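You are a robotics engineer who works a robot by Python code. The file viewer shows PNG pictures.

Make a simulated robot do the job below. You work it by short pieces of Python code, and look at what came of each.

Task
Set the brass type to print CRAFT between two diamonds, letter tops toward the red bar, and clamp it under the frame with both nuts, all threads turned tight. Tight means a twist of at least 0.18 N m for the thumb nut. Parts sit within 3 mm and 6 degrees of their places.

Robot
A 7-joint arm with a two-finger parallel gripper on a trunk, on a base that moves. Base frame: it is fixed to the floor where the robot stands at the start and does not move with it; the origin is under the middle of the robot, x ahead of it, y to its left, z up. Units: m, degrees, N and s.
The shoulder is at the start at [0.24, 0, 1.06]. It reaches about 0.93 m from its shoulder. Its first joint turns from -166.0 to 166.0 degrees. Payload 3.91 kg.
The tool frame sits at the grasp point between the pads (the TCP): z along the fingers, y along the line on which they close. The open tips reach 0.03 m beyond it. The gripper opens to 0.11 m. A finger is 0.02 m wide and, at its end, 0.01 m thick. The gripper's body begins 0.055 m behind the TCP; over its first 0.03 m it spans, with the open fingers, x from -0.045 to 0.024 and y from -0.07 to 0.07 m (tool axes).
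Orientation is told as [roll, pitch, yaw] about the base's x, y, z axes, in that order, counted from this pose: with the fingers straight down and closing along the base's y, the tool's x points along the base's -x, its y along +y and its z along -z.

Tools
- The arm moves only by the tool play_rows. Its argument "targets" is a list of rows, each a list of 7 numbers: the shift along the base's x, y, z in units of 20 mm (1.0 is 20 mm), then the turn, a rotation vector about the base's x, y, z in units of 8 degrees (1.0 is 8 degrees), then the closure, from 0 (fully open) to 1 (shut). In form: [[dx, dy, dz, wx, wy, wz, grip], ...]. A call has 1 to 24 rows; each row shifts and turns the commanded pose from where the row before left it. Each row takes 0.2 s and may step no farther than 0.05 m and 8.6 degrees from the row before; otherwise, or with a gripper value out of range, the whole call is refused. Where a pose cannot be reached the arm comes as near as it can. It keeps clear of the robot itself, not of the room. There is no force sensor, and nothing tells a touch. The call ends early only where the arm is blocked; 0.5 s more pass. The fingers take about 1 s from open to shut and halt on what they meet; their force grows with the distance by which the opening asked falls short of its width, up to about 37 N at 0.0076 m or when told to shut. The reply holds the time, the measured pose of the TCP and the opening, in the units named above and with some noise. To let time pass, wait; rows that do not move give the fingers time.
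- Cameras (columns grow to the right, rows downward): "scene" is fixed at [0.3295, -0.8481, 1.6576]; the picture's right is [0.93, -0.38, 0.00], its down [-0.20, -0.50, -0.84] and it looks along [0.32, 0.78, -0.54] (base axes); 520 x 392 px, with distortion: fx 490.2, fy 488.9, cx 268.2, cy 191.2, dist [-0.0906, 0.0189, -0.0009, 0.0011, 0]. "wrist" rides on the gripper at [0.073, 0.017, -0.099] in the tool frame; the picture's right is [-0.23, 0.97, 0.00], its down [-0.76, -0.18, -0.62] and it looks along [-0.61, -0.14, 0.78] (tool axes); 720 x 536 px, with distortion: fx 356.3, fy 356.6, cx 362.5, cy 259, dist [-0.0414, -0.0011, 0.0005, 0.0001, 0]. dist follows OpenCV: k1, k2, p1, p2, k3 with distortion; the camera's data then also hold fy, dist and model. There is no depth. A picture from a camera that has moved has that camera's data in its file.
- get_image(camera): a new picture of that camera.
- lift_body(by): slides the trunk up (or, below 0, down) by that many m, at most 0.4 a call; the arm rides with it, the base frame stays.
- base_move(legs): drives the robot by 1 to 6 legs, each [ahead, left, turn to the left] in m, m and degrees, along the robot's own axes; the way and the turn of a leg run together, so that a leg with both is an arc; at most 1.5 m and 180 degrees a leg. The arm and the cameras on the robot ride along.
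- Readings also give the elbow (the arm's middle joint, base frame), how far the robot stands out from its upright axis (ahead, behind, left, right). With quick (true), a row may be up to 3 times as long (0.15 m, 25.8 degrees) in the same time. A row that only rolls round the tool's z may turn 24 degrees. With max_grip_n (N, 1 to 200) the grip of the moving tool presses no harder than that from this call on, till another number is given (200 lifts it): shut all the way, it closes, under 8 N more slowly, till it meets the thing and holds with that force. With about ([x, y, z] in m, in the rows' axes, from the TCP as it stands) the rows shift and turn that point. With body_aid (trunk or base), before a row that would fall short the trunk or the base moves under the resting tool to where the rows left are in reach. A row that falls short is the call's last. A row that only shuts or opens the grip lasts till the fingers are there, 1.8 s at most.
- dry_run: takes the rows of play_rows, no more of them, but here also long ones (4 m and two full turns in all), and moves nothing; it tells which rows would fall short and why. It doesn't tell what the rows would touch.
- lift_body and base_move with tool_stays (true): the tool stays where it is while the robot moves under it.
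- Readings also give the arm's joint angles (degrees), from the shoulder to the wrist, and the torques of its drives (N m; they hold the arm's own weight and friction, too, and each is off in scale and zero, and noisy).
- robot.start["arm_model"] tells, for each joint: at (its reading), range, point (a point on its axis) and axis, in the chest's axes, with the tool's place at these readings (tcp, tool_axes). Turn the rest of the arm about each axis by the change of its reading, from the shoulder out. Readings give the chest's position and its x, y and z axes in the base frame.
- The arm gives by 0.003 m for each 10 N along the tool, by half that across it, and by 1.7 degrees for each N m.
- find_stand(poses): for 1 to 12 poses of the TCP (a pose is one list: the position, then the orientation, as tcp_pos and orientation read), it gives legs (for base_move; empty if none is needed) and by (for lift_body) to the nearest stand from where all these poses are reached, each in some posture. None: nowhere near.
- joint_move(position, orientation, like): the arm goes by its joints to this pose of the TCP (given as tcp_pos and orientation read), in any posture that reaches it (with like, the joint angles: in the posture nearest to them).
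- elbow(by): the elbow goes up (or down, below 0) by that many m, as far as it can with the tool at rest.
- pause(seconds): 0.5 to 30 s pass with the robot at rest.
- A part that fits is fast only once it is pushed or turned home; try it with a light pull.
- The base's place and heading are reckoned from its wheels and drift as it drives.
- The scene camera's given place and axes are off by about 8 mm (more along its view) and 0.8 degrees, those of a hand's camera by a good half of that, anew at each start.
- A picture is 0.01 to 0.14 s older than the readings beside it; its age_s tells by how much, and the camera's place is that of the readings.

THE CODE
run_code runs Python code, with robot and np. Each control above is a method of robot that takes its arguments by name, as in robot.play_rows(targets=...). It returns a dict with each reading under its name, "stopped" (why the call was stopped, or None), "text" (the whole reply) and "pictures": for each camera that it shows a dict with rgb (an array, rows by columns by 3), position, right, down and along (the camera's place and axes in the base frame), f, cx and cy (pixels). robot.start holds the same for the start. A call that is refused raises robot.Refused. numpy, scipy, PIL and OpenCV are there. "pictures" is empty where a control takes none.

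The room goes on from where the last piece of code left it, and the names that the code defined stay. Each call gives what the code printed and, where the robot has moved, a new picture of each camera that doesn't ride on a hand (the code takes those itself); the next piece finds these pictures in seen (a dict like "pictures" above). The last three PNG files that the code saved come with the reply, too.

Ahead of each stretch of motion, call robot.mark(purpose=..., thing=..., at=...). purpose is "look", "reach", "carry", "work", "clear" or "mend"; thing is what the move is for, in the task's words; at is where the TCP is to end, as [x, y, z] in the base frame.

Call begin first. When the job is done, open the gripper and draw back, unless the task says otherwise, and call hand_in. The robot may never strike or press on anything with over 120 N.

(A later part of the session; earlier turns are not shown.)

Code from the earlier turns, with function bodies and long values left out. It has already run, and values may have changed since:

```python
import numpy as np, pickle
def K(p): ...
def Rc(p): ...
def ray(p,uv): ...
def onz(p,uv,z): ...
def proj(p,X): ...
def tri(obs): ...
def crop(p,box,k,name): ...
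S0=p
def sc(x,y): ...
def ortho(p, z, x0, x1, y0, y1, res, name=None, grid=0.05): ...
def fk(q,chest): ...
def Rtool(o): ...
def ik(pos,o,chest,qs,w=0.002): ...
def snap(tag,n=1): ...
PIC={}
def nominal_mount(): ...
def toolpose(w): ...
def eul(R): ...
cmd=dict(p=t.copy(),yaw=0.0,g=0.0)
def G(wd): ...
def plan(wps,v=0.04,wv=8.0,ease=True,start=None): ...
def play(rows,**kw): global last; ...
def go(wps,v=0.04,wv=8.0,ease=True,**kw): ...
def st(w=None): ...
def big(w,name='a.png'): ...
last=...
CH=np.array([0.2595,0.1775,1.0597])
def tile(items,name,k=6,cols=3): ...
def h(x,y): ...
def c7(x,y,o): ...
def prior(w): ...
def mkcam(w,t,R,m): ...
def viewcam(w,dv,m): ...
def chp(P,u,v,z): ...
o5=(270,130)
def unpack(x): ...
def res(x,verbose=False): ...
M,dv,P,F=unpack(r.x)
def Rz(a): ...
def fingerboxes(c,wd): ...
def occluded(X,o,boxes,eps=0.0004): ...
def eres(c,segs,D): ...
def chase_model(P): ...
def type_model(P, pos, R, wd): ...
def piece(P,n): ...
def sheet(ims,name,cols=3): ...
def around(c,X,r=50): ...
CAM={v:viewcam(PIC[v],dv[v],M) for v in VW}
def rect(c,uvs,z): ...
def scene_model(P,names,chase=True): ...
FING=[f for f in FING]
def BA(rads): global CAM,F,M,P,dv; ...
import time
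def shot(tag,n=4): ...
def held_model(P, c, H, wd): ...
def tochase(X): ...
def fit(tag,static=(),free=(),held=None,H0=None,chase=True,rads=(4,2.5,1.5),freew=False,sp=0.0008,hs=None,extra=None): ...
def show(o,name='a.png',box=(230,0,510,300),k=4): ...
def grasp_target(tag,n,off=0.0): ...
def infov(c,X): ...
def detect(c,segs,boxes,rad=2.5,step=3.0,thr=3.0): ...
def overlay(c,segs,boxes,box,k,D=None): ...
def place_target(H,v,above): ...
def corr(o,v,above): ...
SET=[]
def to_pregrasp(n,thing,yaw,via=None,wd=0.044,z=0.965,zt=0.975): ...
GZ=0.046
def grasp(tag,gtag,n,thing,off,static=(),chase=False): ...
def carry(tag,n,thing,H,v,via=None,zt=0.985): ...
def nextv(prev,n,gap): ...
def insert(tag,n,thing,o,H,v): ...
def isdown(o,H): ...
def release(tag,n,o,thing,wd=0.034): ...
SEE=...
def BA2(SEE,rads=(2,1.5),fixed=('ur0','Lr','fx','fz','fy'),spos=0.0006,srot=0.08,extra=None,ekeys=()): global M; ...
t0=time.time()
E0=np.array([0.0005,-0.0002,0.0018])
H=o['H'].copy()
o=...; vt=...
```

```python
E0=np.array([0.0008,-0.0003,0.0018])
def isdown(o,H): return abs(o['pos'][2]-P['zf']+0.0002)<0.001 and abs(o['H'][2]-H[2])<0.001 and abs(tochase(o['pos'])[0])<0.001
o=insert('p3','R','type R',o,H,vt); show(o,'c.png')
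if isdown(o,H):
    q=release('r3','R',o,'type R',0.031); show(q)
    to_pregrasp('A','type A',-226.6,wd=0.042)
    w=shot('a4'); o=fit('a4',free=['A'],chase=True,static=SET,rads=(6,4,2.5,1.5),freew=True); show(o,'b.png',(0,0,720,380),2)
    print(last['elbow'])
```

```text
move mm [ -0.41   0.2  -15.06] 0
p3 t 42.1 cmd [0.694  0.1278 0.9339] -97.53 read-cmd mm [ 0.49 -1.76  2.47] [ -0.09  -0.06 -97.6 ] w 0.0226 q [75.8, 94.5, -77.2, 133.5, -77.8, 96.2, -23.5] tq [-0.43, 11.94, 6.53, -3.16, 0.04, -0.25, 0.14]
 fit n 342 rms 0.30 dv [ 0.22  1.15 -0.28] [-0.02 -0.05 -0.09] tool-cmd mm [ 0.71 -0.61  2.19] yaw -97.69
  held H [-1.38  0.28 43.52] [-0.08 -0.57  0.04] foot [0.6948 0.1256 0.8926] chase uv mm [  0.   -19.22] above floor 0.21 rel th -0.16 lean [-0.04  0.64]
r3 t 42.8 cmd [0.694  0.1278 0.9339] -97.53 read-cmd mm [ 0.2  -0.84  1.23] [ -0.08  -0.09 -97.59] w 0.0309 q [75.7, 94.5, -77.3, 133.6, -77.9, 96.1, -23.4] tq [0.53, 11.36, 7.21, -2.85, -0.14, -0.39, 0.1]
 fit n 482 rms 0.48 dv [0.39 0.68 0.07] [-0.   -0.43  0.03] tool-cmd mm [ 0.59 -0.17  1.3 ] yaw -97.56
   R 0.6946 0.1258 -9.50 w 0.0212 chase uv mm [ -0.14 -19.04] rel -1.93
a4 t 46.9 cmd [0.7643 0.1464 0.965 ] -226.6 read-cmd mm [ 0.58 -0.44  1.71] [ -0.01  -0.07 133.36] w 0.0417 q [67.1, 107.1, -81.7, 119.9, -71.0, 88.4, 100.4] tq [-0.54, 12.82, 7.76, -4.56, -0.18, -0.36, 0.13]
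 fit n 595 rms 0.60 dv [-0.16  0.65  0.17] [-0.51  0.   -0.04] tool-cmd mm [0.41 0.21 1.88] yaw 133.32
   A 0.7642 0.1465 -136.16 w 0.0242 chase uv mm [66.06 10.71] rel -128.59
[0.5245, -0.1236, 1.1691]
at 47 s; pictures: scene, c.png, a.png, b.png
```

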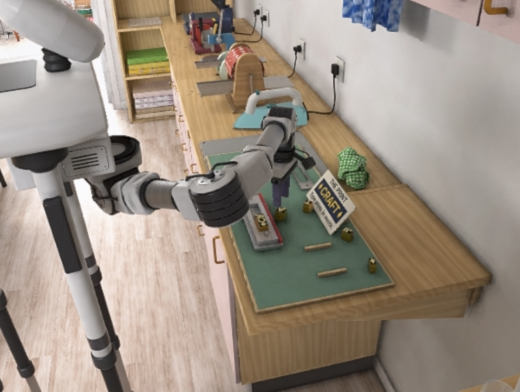

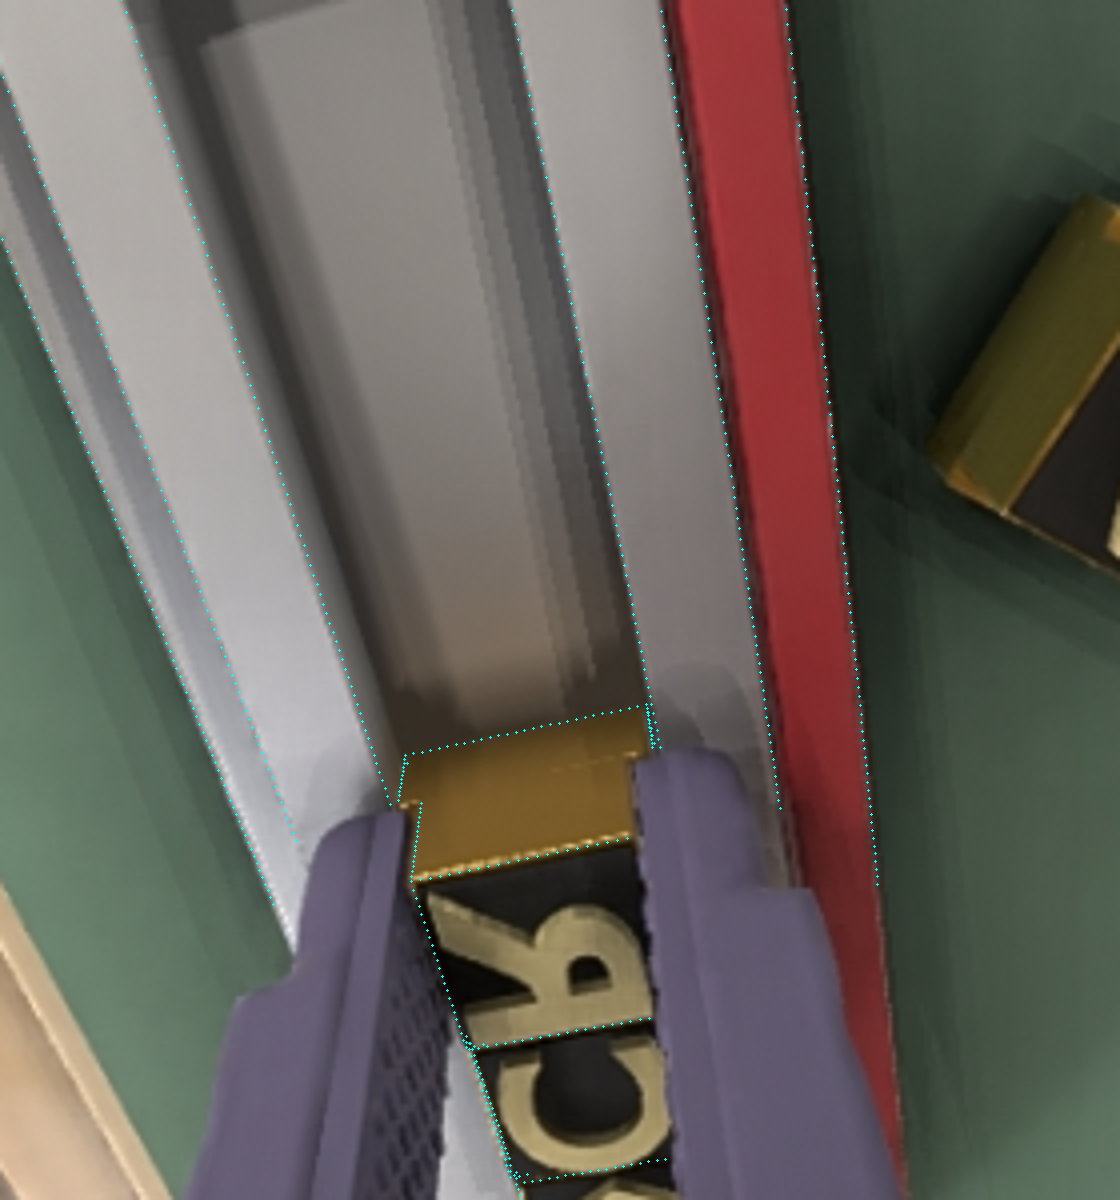

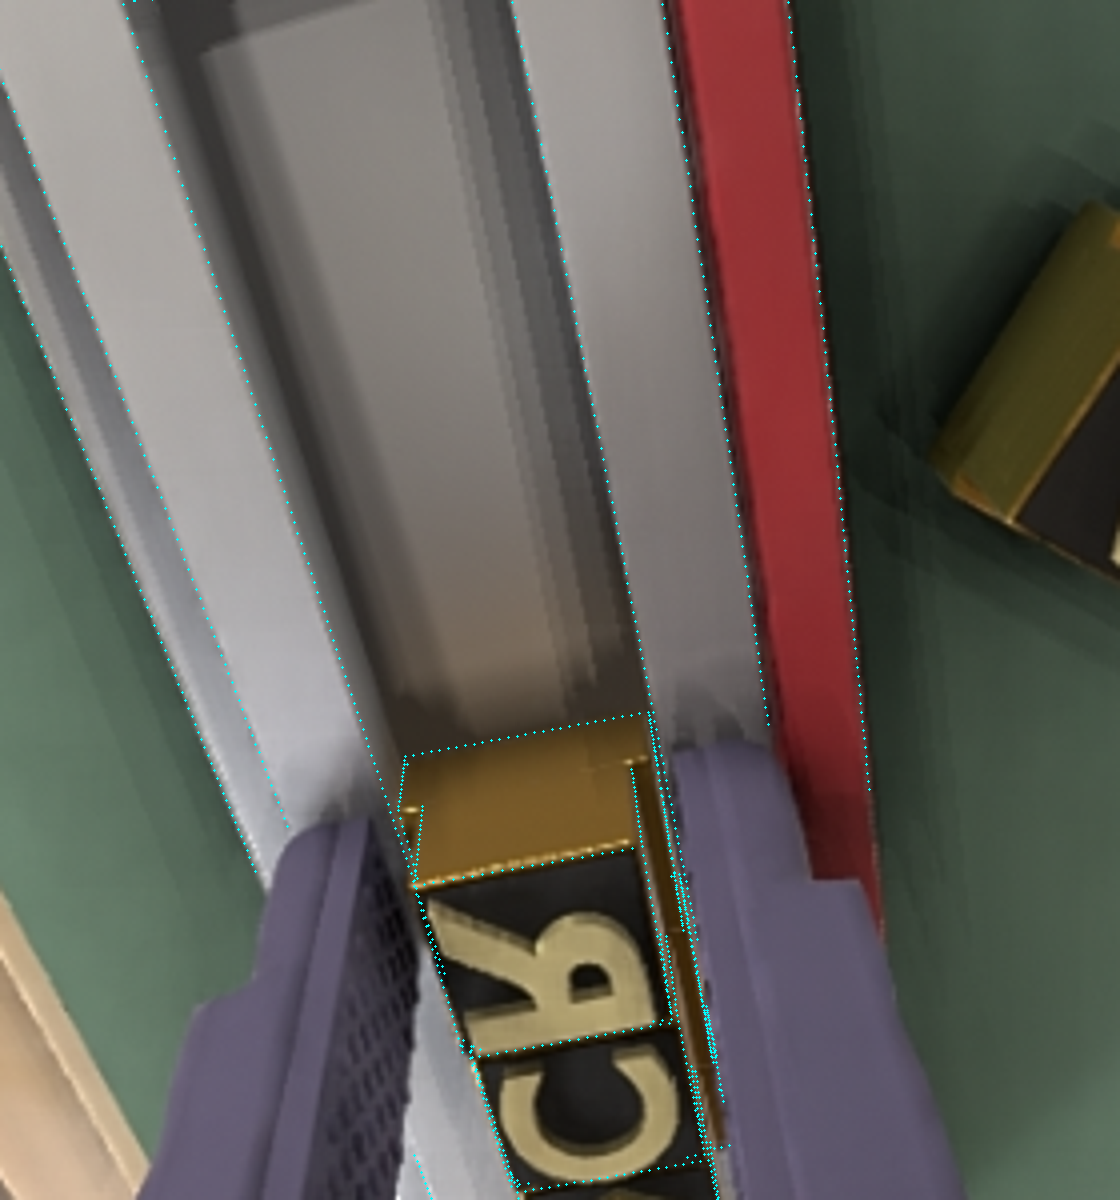

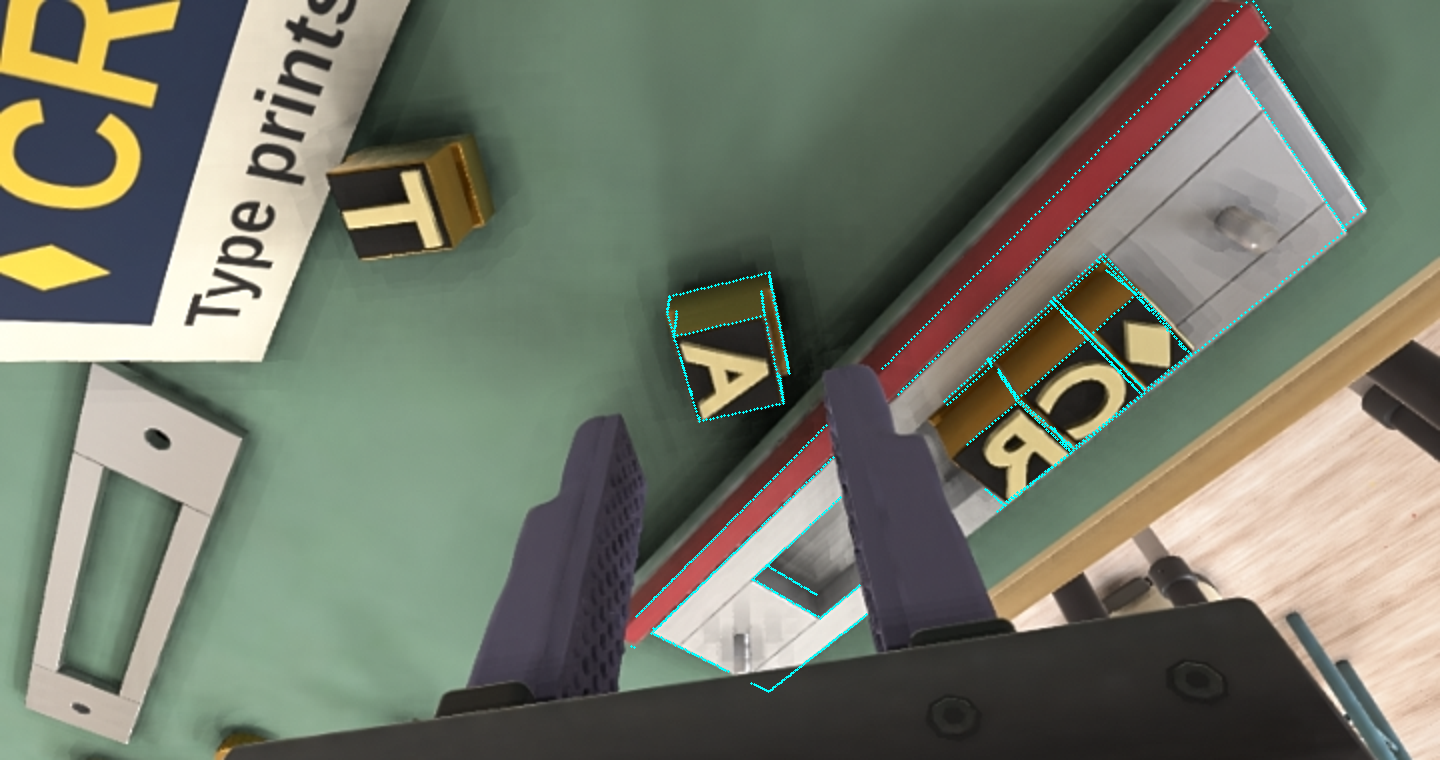

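```python
P['Rt']=P['cth']-0.003; P['Ct']=P['cth']
print('card top right',tri([(CAM['w1'],h(53,785)),(S0,sc(937,520))]), 'w3',tri([(CAM['w3'],h(1363,704)),(S0,sc(937,520))]),tri([(CAM['w3'],h(1363,704)),(CAM['w1'],h(53,785))]))
print('card bottom',onz(CAM['a4'],[h(263,359),h(408,2)],0.8805),onz(CAM['w3'],h(1127,513),0.8805))
E0=np.array([0.0008,-0.0001,0.0015])
o=grasp('a4','g4','A','type A',0.0,static=SET,chase=True); H=o['H'].copy(); show(o,'b.png')
E0=np.array([0.0008,-0.0003,0.0018])
if 0.020<last['gripper_width']<0.024:
    vt=nextv('R','A',0.0009); print(vt)
    o=carry('h4','A','type A',H,vt); show(o)
```

```text
card top right (array([0.9172, 0.014 , 0.9593]), [array([0.3, 1.8]), array([-0.6,  0.8])]) w3 (array([0.9185, 0.0144, 0.9593]), [array([2.5, 1.3]), array([-0.3,  0.6])]) (array([0.9146, 0.0155, 0.959 ]), [array([-0.7, -0.9]), array([-0.2,  0.5])])
card bottom [[0.877  0.2221 0.8805]
 [0.8635 0.1162 0.8805]] [[0.854  0.0213 0.8805]]
g4 t 49.4 cmd [0.7636 0.1465 0.924 ] -226.16 read-cmd mm [ 1.25 -0.38  2.56] [  0.07   0.03 134.11] w 0.0226 q [66.6, 104.8, -86.6, 121.6, -75.6, 85.2, 100.7] tq [-0.53, 13.09, 8.1, -3.98, -0.03, -0.24, 0.2]
 fit n 530 rms 0.55 dv [0.94 0.05 2.21] [-0.33 -1.02 -0.19] tool-cmd mm [ 2.19 -0.33  4.78] yaw 133.92
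  held H [-0.28  0.15 45.89] [-0.01 -0.1   0.13] foot [0.7662 0.146  0.8829] chase uv mm [68.17 10.4 ] above floor -9.45 rel th -128.63 lean [-0.95  0.22]
0.0045676514315925315
h4 t 54.2 cmd [0.697  0.1498 0.951 ] -97.44 read-cmd mm [ 1.24 -0.69  3.29] [  0.09  -0.04 -97.26] w 0.0226 q [71.7, 96.0, -74.6, 132.7, -75.2, 97.1, -20.0] tq [-0.03, 11.19, 7.96, -4.36, -0.08, -0.27, 0.17]
 fit n 378 rms 0.32 dv [-0.18  0.72 -1.06] [ 0.07 -0.02 -0.19] tool-cmd mm [1.06 0.03 2.23] yaw -97.44
  held H [-0.17  0.12 45.88] [-0.   -0.34  0.19] foot [0.6982 0.1495 0.9073] chase uv mm [0.26 4.94] above floor 14.94 rel th -0.06 lean [-0.1   0.31]
at 54 s; pictures: scene, b.png, a.png
```

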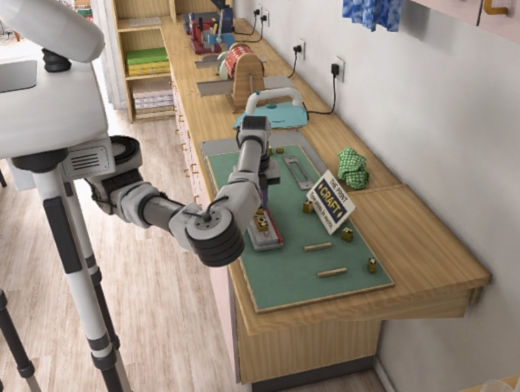

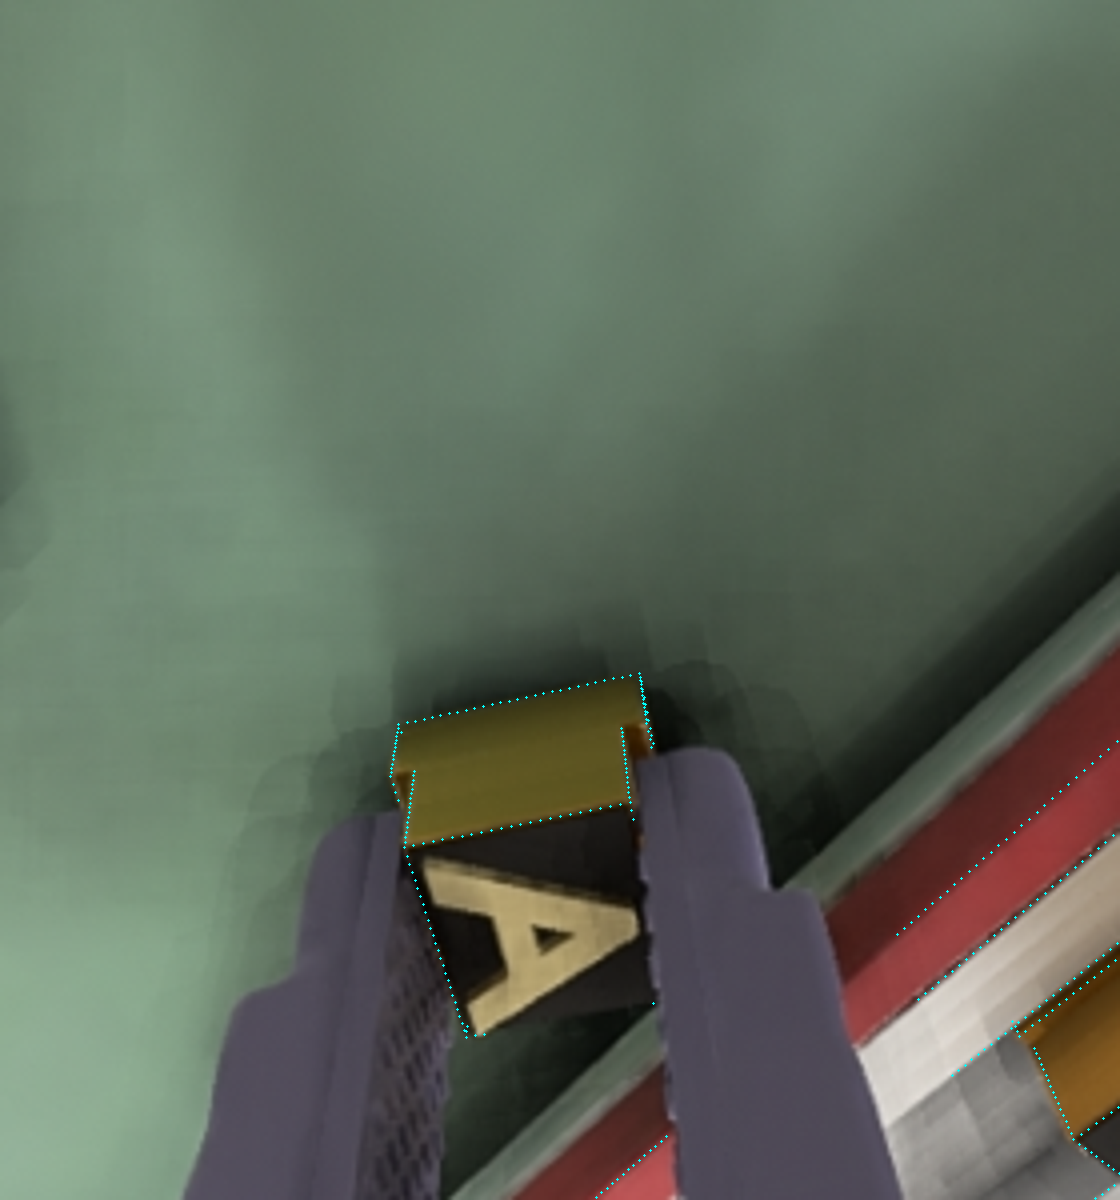

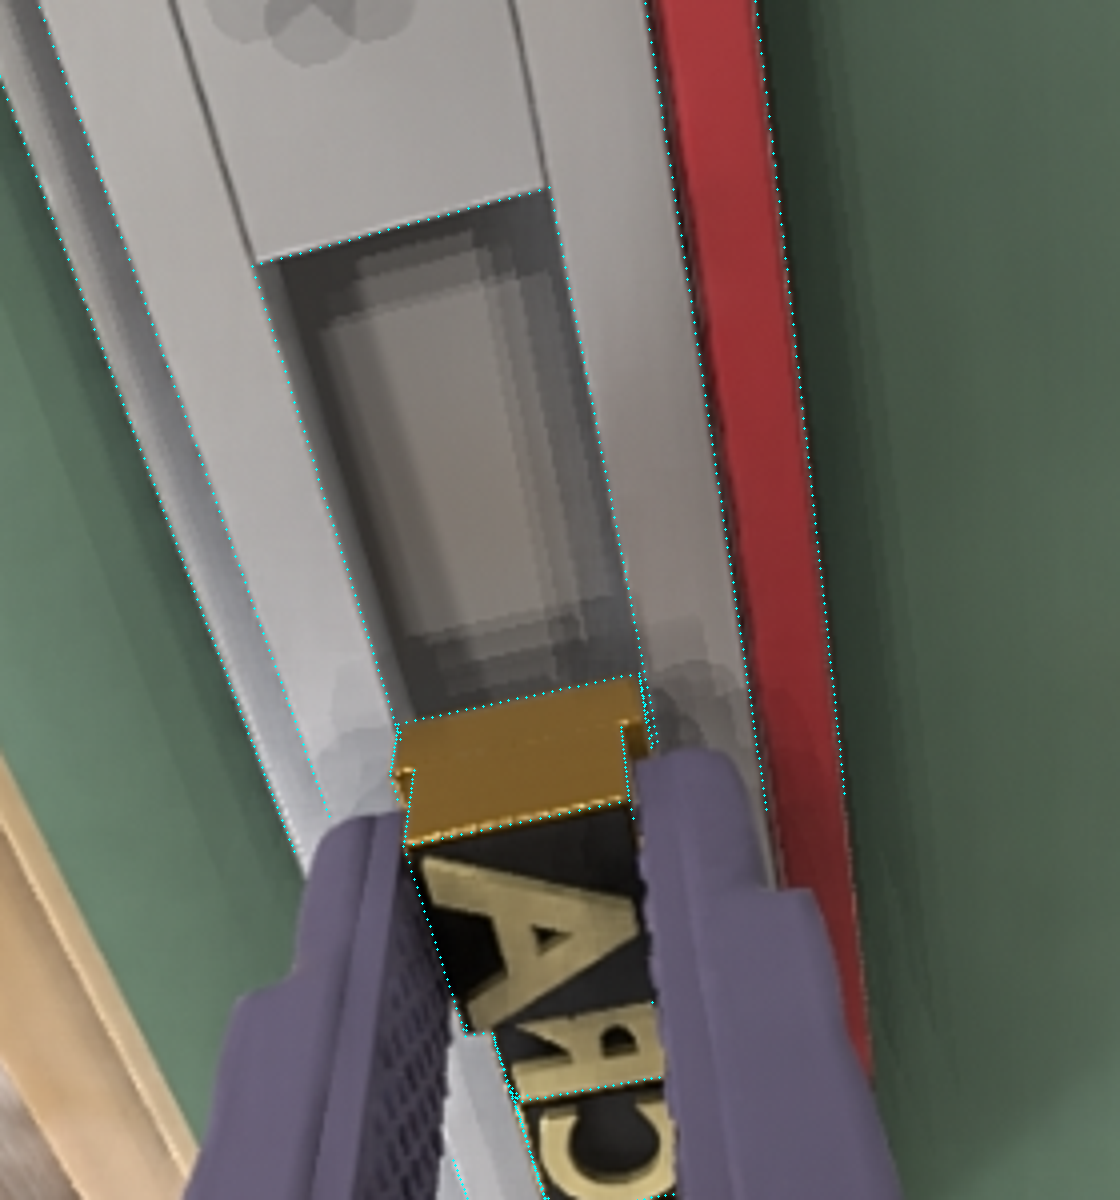

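```python
o=insert('p4','A','type A',o,H,vt); show(o,'c.png')
if isdown(o,H):
    q=release('r4','A',o,'type A',0.032); P['At']=o['th']; show(q)
Ss=np.mean([robot.get_image(camera='scene')['pictures']['scene']['rgb'].astype(float) for i in range(8)],0).round().astype(np.uint8)
SA=dict(S0);SA['rgb']=Ss
tile([(CAM['w3'],(555,265,615,325)),(SA,(317,203,377,263)),(CAM['w1'],(0,315,60,375)),(SA,(342,235,402,295)),(CAM['w5'],(620,290,680,350)),(CAM['w4'],(660,205,720,265))],'b.png',k=8)
```

```text
move mm [ -0.15  -0.14 -15.52] 0
p4 t 55.5 cmd [0.6968 0.1496 0.9355] -97.44 read-cmd mm [ 1.93 -0.62  2.91] [  0.15   0.06 -97.43] w 0.0226 q [71.9, 94.9, -76.9, 133.3, -77.5, 96.0, -19.9] tq [-0.27, 11.48, 5.86, -2.41, -0.16, -0.36, 0.04]
 fit n 412 rms 0.35 dv [-0.36  0.4  -0.29] [ 0.07 -0.   -0.07] tool-cmd mm [ 1.57 -0.22  2.61] yaw -97.49
  held H [-0.32  0.01 46.09] [ 0.11 -0.51  0.13] foot [0.6984 0.149  0.892 ] chase uv mm [0.56 4.48] above floor -0.41 rel th -0.06 lean [-0.04  0.39]
r4 t 56.3 cmd [0.6968 0.1496 0.9355] -97.44 read-cmd mm [ 1.57 -0.27  2.26] [  0.09  -0.03 -97.36] w 0.0317 q [71.9, 94.9, -77.0, 133.4, -77.6, 96.0, -19.9] tq [-0.5, 11.86, 7.47, -3.42, -0.05, -0.39, 0.19]
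 fit n 569 rms 0.47 dv [ 0.04  0.05 -0.64] [ 0.1  -0.3   0.07] tool-cmd mm [ 1.61 -0.22  1.62] yaw -97.30
   A 0.6984 0.1493 -8.48 w 0.0242 chase uv mm [0.54 4.74] rel -0.91
at 56 s; pictures: scene, c.png, a.png, b.png
```

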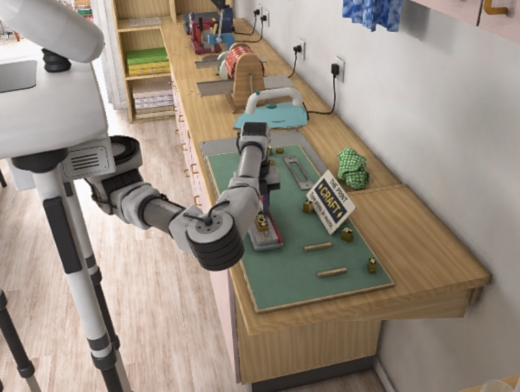

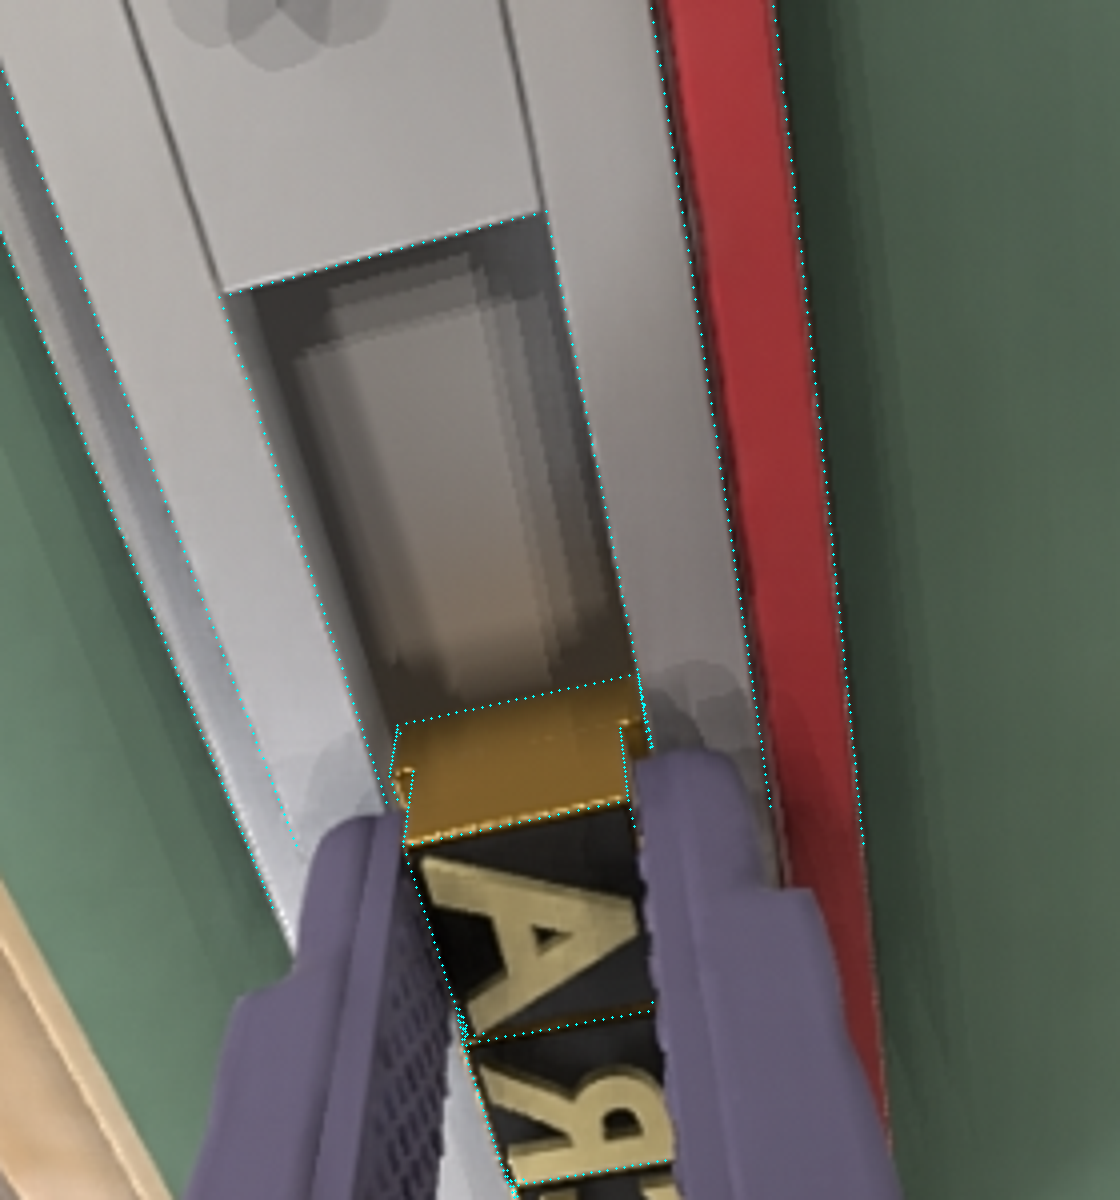

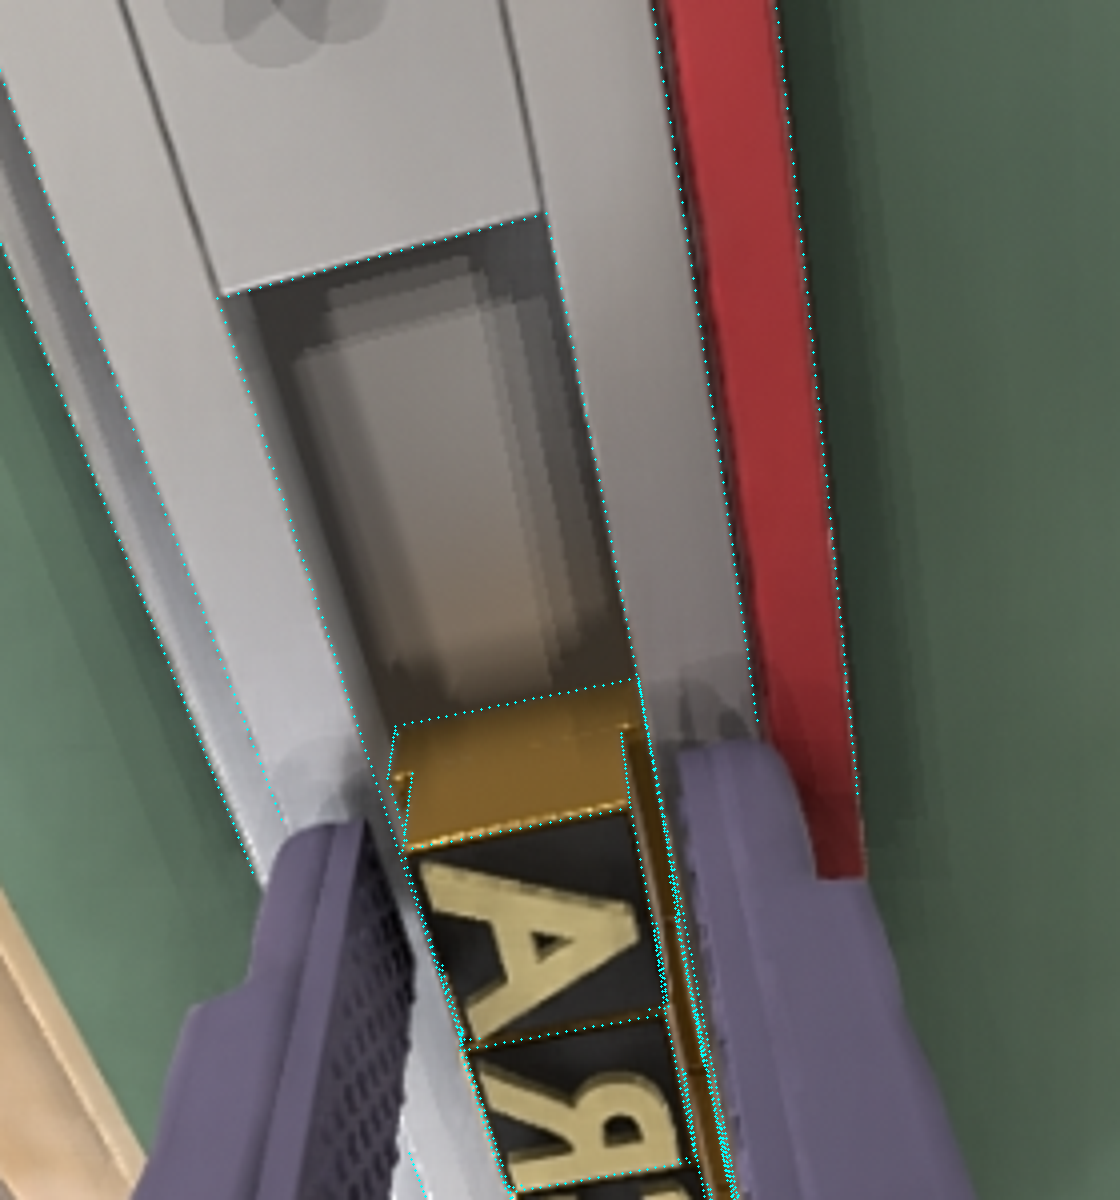

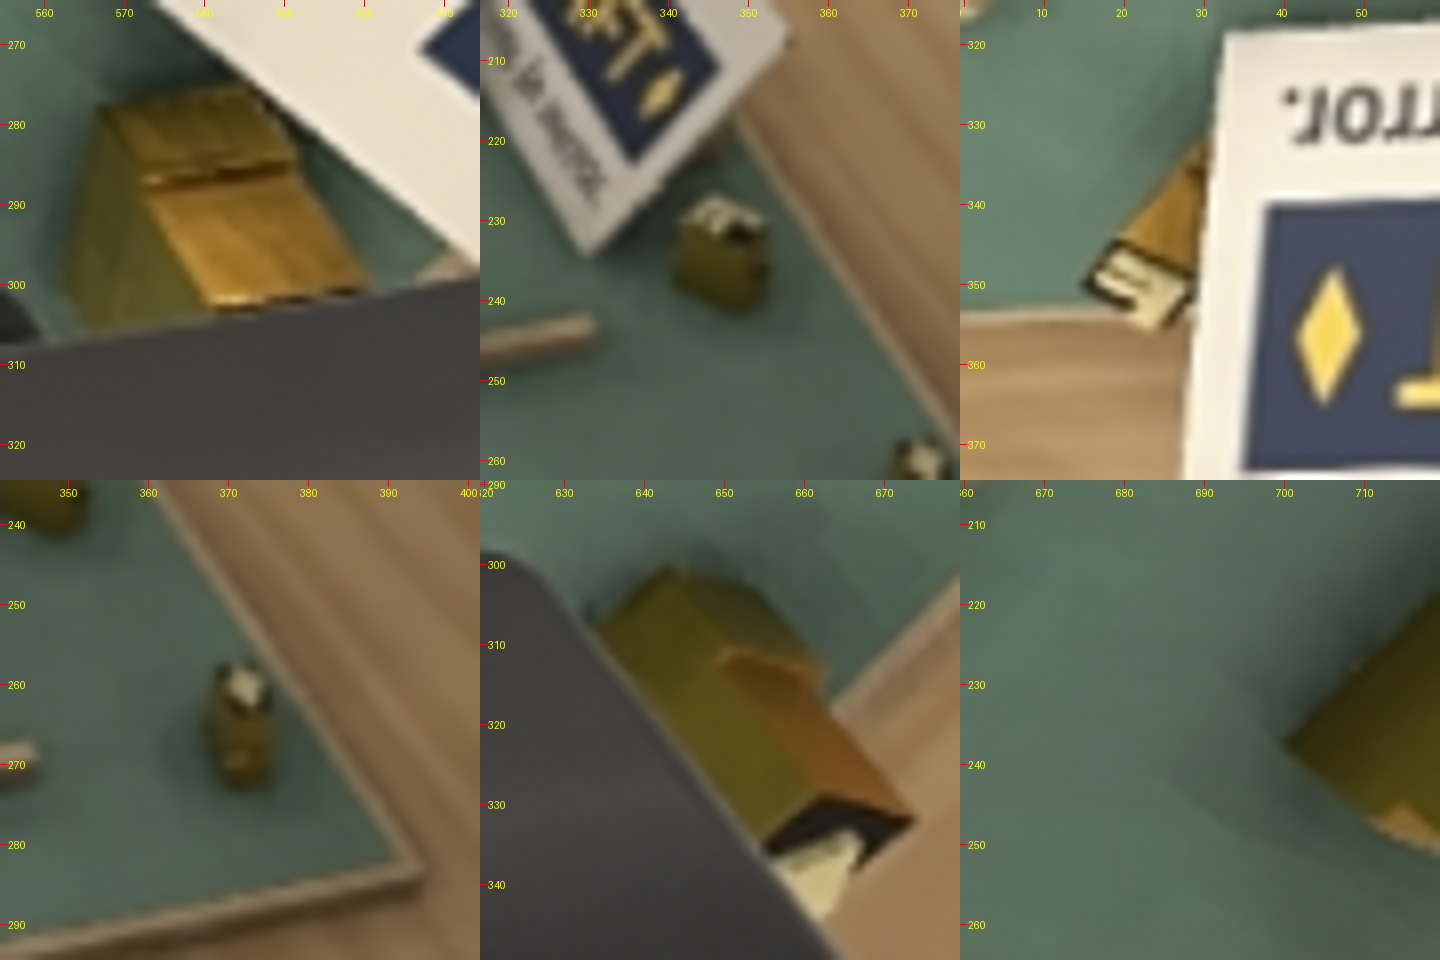

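```python
def c8(x,y,o): return np.array([o[0]+(x%480)/8-0.5,o[1]+(y%480)/8-0.5])
zm=P['zm']
print('F foot',onz(CAM['w3'],[c8(97,105,(555,265)),c8(62,280,(555,265)),c8(255,85,(555,265))],zm),'top',onz(CAM['w3'],[c8(210,305,(555,265)),c8(372,290,(555,265))],zm+0.028))
print('D2 foot',onz(CAM['w5'],[c8(677,568,(620,290)),c8(595,630,(620,290)),c8(760,590,(620,290))],zm),'top',onz(CAM['w5'],[c8(822,793,(620,290)),c8(915,820,(620,290))],zm+0.028),onz(CAM['w4'],c8(1285,745,(660,205)),zm))
ortho(CAM['w1'],zm+0.029,0.85,0.92,-0.04,0.04,0.0001,'a.png',grid=0.01)
```

```text
F foot [[ 0.8717  0.0012  0.8795]
 [ 0.884  -0.0227  0.8795]
 [ 0.8868  0.0081  0.8795]] top [[ 0.8718 -0.0006  0.9075]
 [ 0.8867  0.0054  0.9075]]
D2 foot [[ 0.8787 -0.1197  0.8795]
 [ 0.8749 -0.1287  0.8795]
 [ 0.8894 -0.1225  0.8795]] top [[ 0.8758 -0.1208  0.9075]
 [ 0.8876 -0.1244  0.9075]] [[ 0.8706 -0.1451  0.8795]]
at 56 s; pictures: a.png
```

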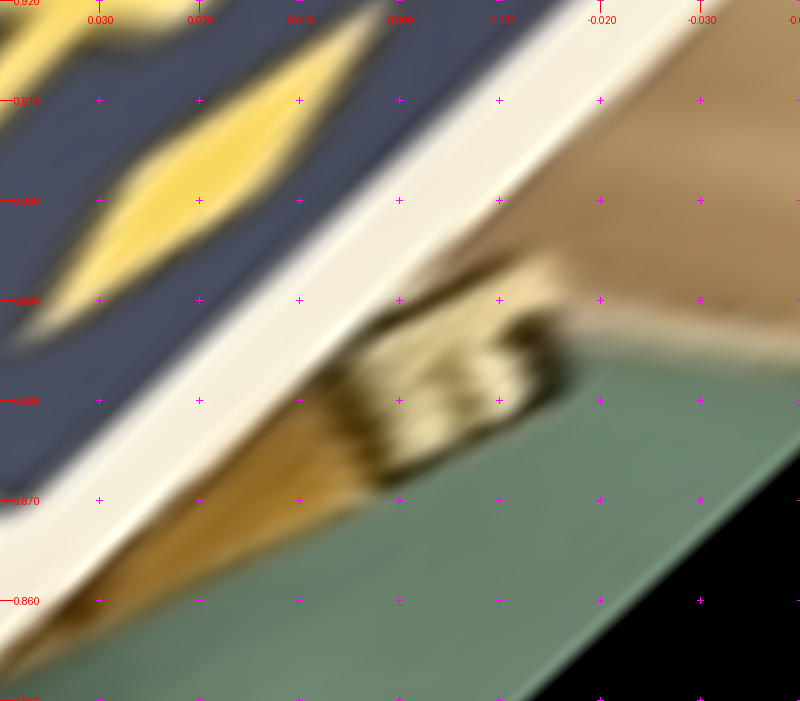

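```python
c=CAM['w5']
def tool_on_x(c,uvs,x):
    d=ray(c,uvs)@c['R']; o=(np.array(c['position'])-c['t'])@c['R']
    return o+d*((x-o[0])/d[:,0])[:,None]
pts=[c7(1029,385,o5),c7(1140,356,o5),c7(1200,375,o5),c7(1245,470,o5),c7(1285,600,o5),c7(1380,605,o5),h(965,505),h(1012,615)]
print((tool_on_x(c,pts,0.0095)-[0,0.0463/2,0])*1000)
for n,(x,y,t,wd) in dict(F=(0.8851,-0.0076,117,0.016),G=(0.8805,-0.1338,73,0.0121)).items():
    P[n+'x']=x;P[n+'y']=y;P[n+'t']=np.radians(t);P[n+'w']=wd
qn=np.array(last['joint angles'])
for yaw in(27,-153,-333):
    for z in (0.926,0.98):
        q,e,pts=ik(np.array([0.8825,-0.009,z]),[0,0,yaw],CH,np.r_[qn[:6],np.clip(-60-(yaw+90),-171,171)],w=0.0005); print(yaw,z,q.round(),round(e,4),pts[3])
for yaw in (27,-153):
    rows,_=plan([(cmd['p']+[0,0,0.04],cmd['yaw'],0.7),([0.8825,-0.009,1.0],yaw,0.7),([0.8825,-0.009,0.925],yaw,0.7)],v=0.06,wv=12)
    print(len(rows),robot.dry_run(targets=rows)['text'])
# card edge
for v,uvs in [('w3',[h(1127,513),h(1363,704)]),('w1',[h(66,639),h(53,785)])]: print(v,onz(CAM[v],uvs[0],0.8805),onz(CAM[v],uvs[1],0.959))
print(tri([(CAM['w3'],h(1127,513)),(CAM['w1'],(32.7,318.6))]))
```

```text
[[  9.5      0.6852  29.8773]
 [  9.5      7.2778  30.6366]
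 [  9.5     10.1169  26.9578]
 [  9.5     10.5346  15.6996]
 [  9.5     10.0537   2.7709]
 [  9.5     14.2373   0.7983]
 [  9.5     14.1871 -19.3441]
 [  9.5     14.1575 -41.524 ]]
27 0.926 [  65.   92.  -82.   94.  -90.   98. -172.] 0.0121 [ 0.5429 -0.1338  1.0782]
27 0.98 [  63.   92.  -73.   92.  -90.  106. -172.] 0.0135 [ 0.5522 -0.128   1.0796]
-153 0.926 [ 65.  95. -84.  90. -85.  96.  -1.] 0.0 [ 0.5443 -0.1317  1.0934]
-153 0.98 [ 64.  99. -81.  87. -81.  99.  -2.] 0.0 [ 0.5464 -0.1262  1.1207]
-333 0.926 [  62.  117. -108.   90.  -61.   74.  172.] 0.0 [ 0.5411 -0.0939  1.2153]
-333 0.98 [  64.  117. -101.   87.  -62.   82.  172.] 0.0 [ 0.5332 -0.0965  1.2198]
14 would fall short: row 12, 13, 14 (row 12: joint 6, 7 at its end (1 is at the shoulder); short by 0.01 m and 5.0 degrees; another posture of the arm reaches the last pose; with body_aid the robot looks for a place from which the rows are in reach)
8 every row is in reach
w3 [[0.854  0.0213 0.8805]] [[0.9159 0.0149 0.959 ]]
w1 [[0.8533 0.0195 0.8805]] [[0.9135 0.017  0.959 ]]
(array([0.8516, 0.0225, 0.8822]), [array([-0.7, -0.5]), array([-0. ,  0.4])])
at 56 s; pictures: scene
```

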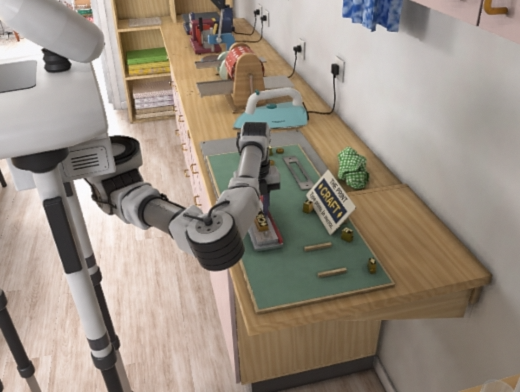

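```python
p0=cmd['p'].copy(); tg=np.array([0.8805,-0.0105,0.968])
robot.mark(purpose='reach',thing='type F',at=tg.tolist())
go([(p0+[0,0,0.02],cmd['yaw'],cmd['g'],0.02),([p0[0]+0.012,p0[1]-0.01,0.978],cmd['yaw']-5,G(0.036),0.03),([0.83,0.0,0.98],-143,G(0.036),0.04),(tg,-153,G(0.036),0.03)])
w=shot('a5'); o=fit('a5',free=['F'],chase=False,rads=(8,6,4,2.5,1.5),freew=True); show(o,'a.png'); big(w,'b.png')
```

```text
a5 t 58.8 cmd [ 0.8805 -0.0105  0.968 ] -153.0 read-cmd mm [ 1.08 -0.59  4.7 ] [  -0.16   -0.02 -152.55] w 0.0354 q [64.6, 100.1, -83.1, 87.8, -79.9, 97.2, -2.9] tq [-0.63, 16.19, 8.77, -2.29, -0.15, -0.5, 0.12]
 fit n 91 rms 0.58 dv [-0.   -0.   -0.46] [ 0.01  0.02 -0.  ] tool-cmd mm [ 1.08 -0.59  4.24] yaw -152.55
   F 0.8833 -0.0073 116.18 w 0.0151 chase uv mm [ 204.42 -126.11] rel 123.75
at 59 s; pictures: scene, a.png, b.png
```

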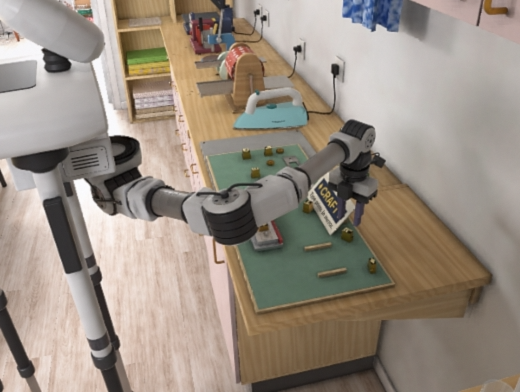

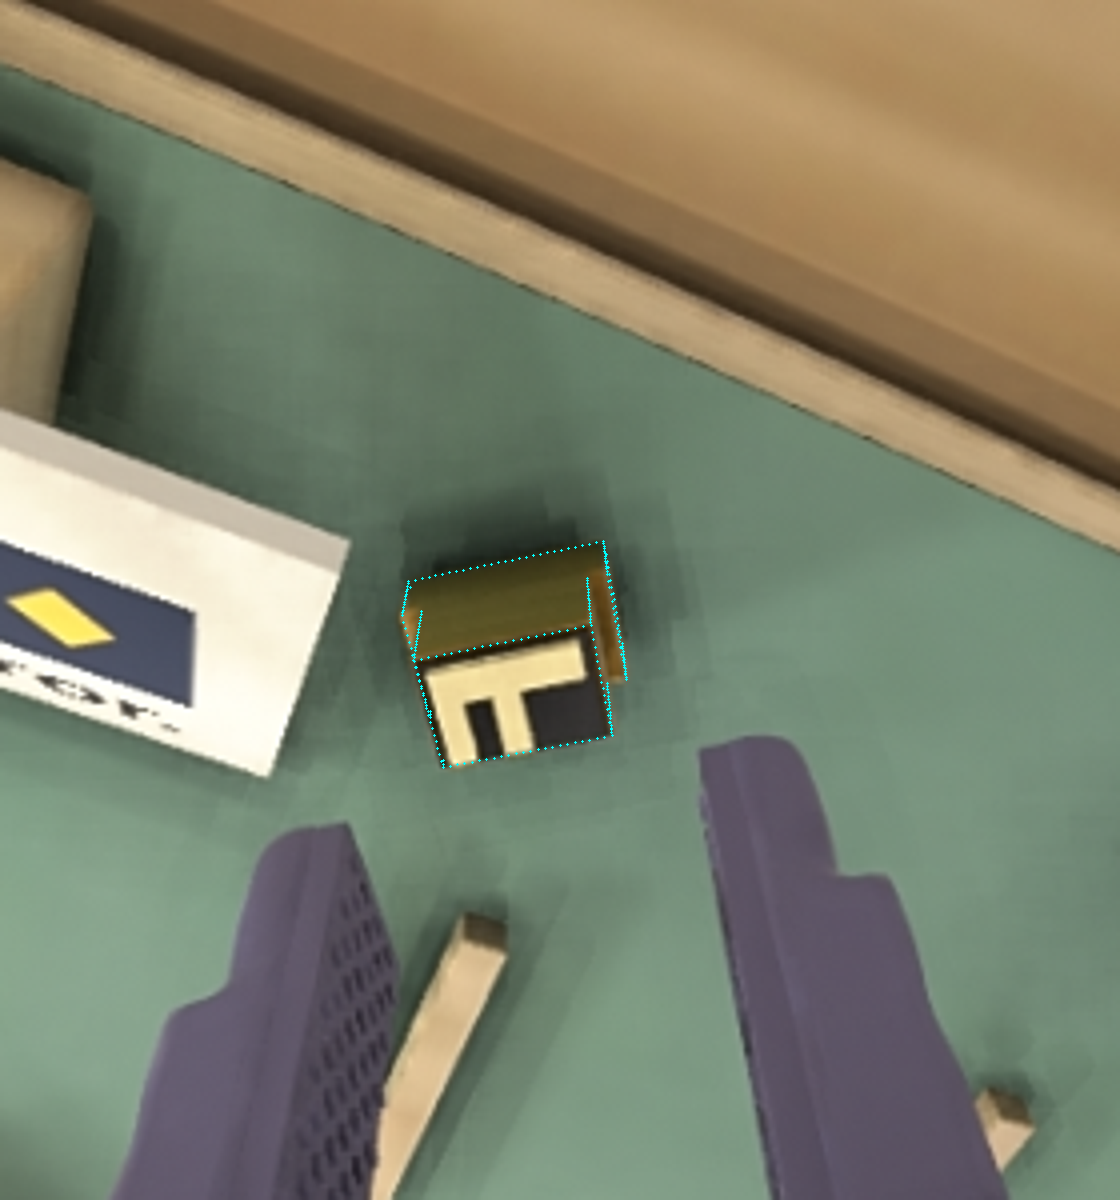

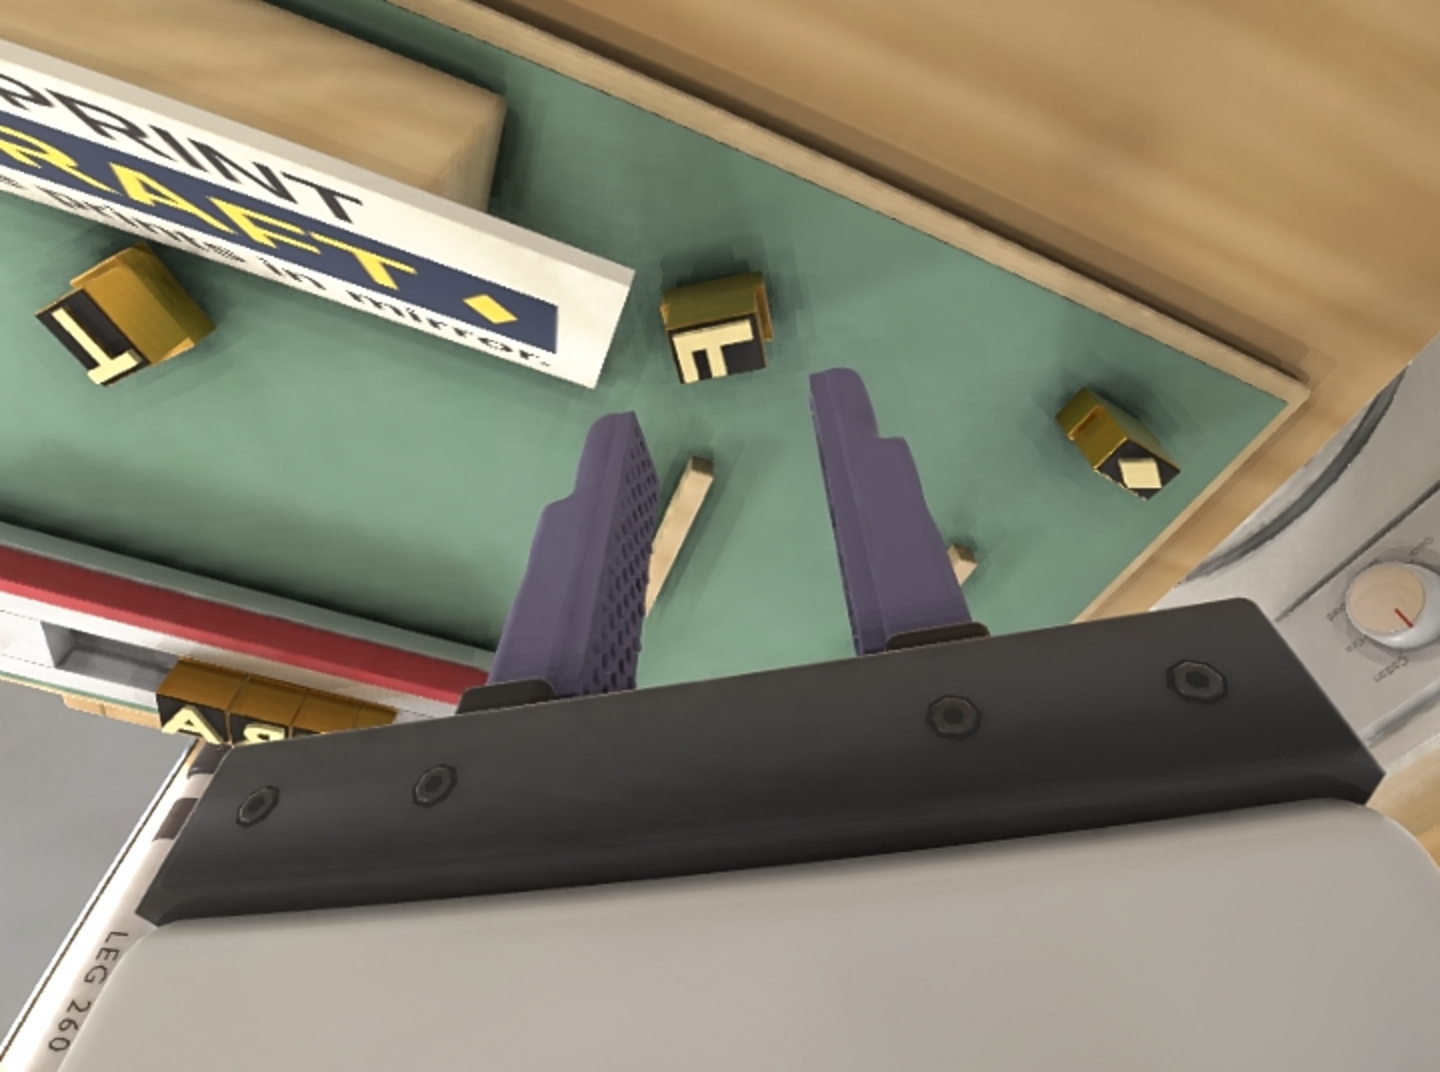

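```python
c=CAM['a5']
cb=onz(c,h(597,388),0.8805)[0]; ct=onz(c,h(630,287),0.959)[0]; print(cb,ct)
o2_=fit('a5',free=['F','G','T'],chase=False,rads=(6,4,2.5,1.5),freew=True); show(o2_,'c.png',(0,100,620,270),2)
yaw=np.degrees(P['Ft'])-270; R=Rtool([0,0,yaw]); off=-0.005; bias=0.0008
ctr=np.array([P['Fx'],P['Fy'],P['zm']+GZ])+R@np.array([off,bias,0])
cor=ctr+R@np.array([0.0095,-(0.014+0.0105),0.03]); ye=cb[1]+(ct[1]-cb[1])*(cor[0]-cb[0])/(ct[0]-cb[0]); print('corner',cor,'card y',ye,'clear mm',(ye-cor[1])*1000)
if ye-cor[1]>0.002:
    err=np.array([0.0008,-0.0004,0.003]); tg=ctr-err
    robot.mark(purpose='reach',thing='type F',at=tg.tolist())
    go([(tg+[0,0,0.026],yaw,G(0.028),0.008)],ease=False)
    w=shot('a5b'); o=fit('a5b',free=['F'],chase=False,rads=(4,2.5,1.5),freew=True); show(o,'a.png')
    print('F in tool',((np.array([P['Fx'],P['Fy'],P['zm']])-o['c']['t'])@o['c']['R']*1000).round(2))
```

```text
[0.8494 0.0221 0.8805] [0.9143 0.0146 0.959 ]
 fit n 271 rms 0.61 dv [-0.   -0.   -0.66] [-0.07  0.09  0.  ] tool-cmd mm [ 1.08 -0.59  4.05] yaw -152.55
   F 0.8832 -0.0074 115.65 w 0.0149 chase uv mm [ 204.35 -126.24] rel 123.22
   G 0.8778 -0.1338 75.59 w 0.0122 chase uv mm [ 215.67 -252.24] rel 83.16
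   T 0.8475 0.1499 -144.31 w 0.0191 chase uv mm [148.17  25.  ] rel -136.74
corner [0.877  0.0159 0.8955] card y 0.018943918575051403 clear mm 3.0756840887820776
a5b t 60.5 cmd [ 0.8783 -0.0099  0.9485] -154.35 read-cmd mm [1.49 0.75 2.46] [  -0.06   -0.07 -153.99] w 0.0278 q [65.0, 98.7, -84.6, 89.4, -81.3, 95.5, -0.8] tq [-0.33, 15.68, 9.22, -2.94, -0.05, -0.32, 0.19]
 fit n 101 rms 0.49 dv [-0.   -0.   -0.43] [ 0.01  0.01 -0.  ] tool-cmd mm [1.49 0.75 2.03] yaw -153.99
   F 0.8835 -0.0065 115.93 w 0.0151 chase uv mm [ 204.53 -125.29] rel 123.50
F in tool [ 4.65 -0.64 71.02]
at 61 s; pictures: scene, c.png, a.png
```

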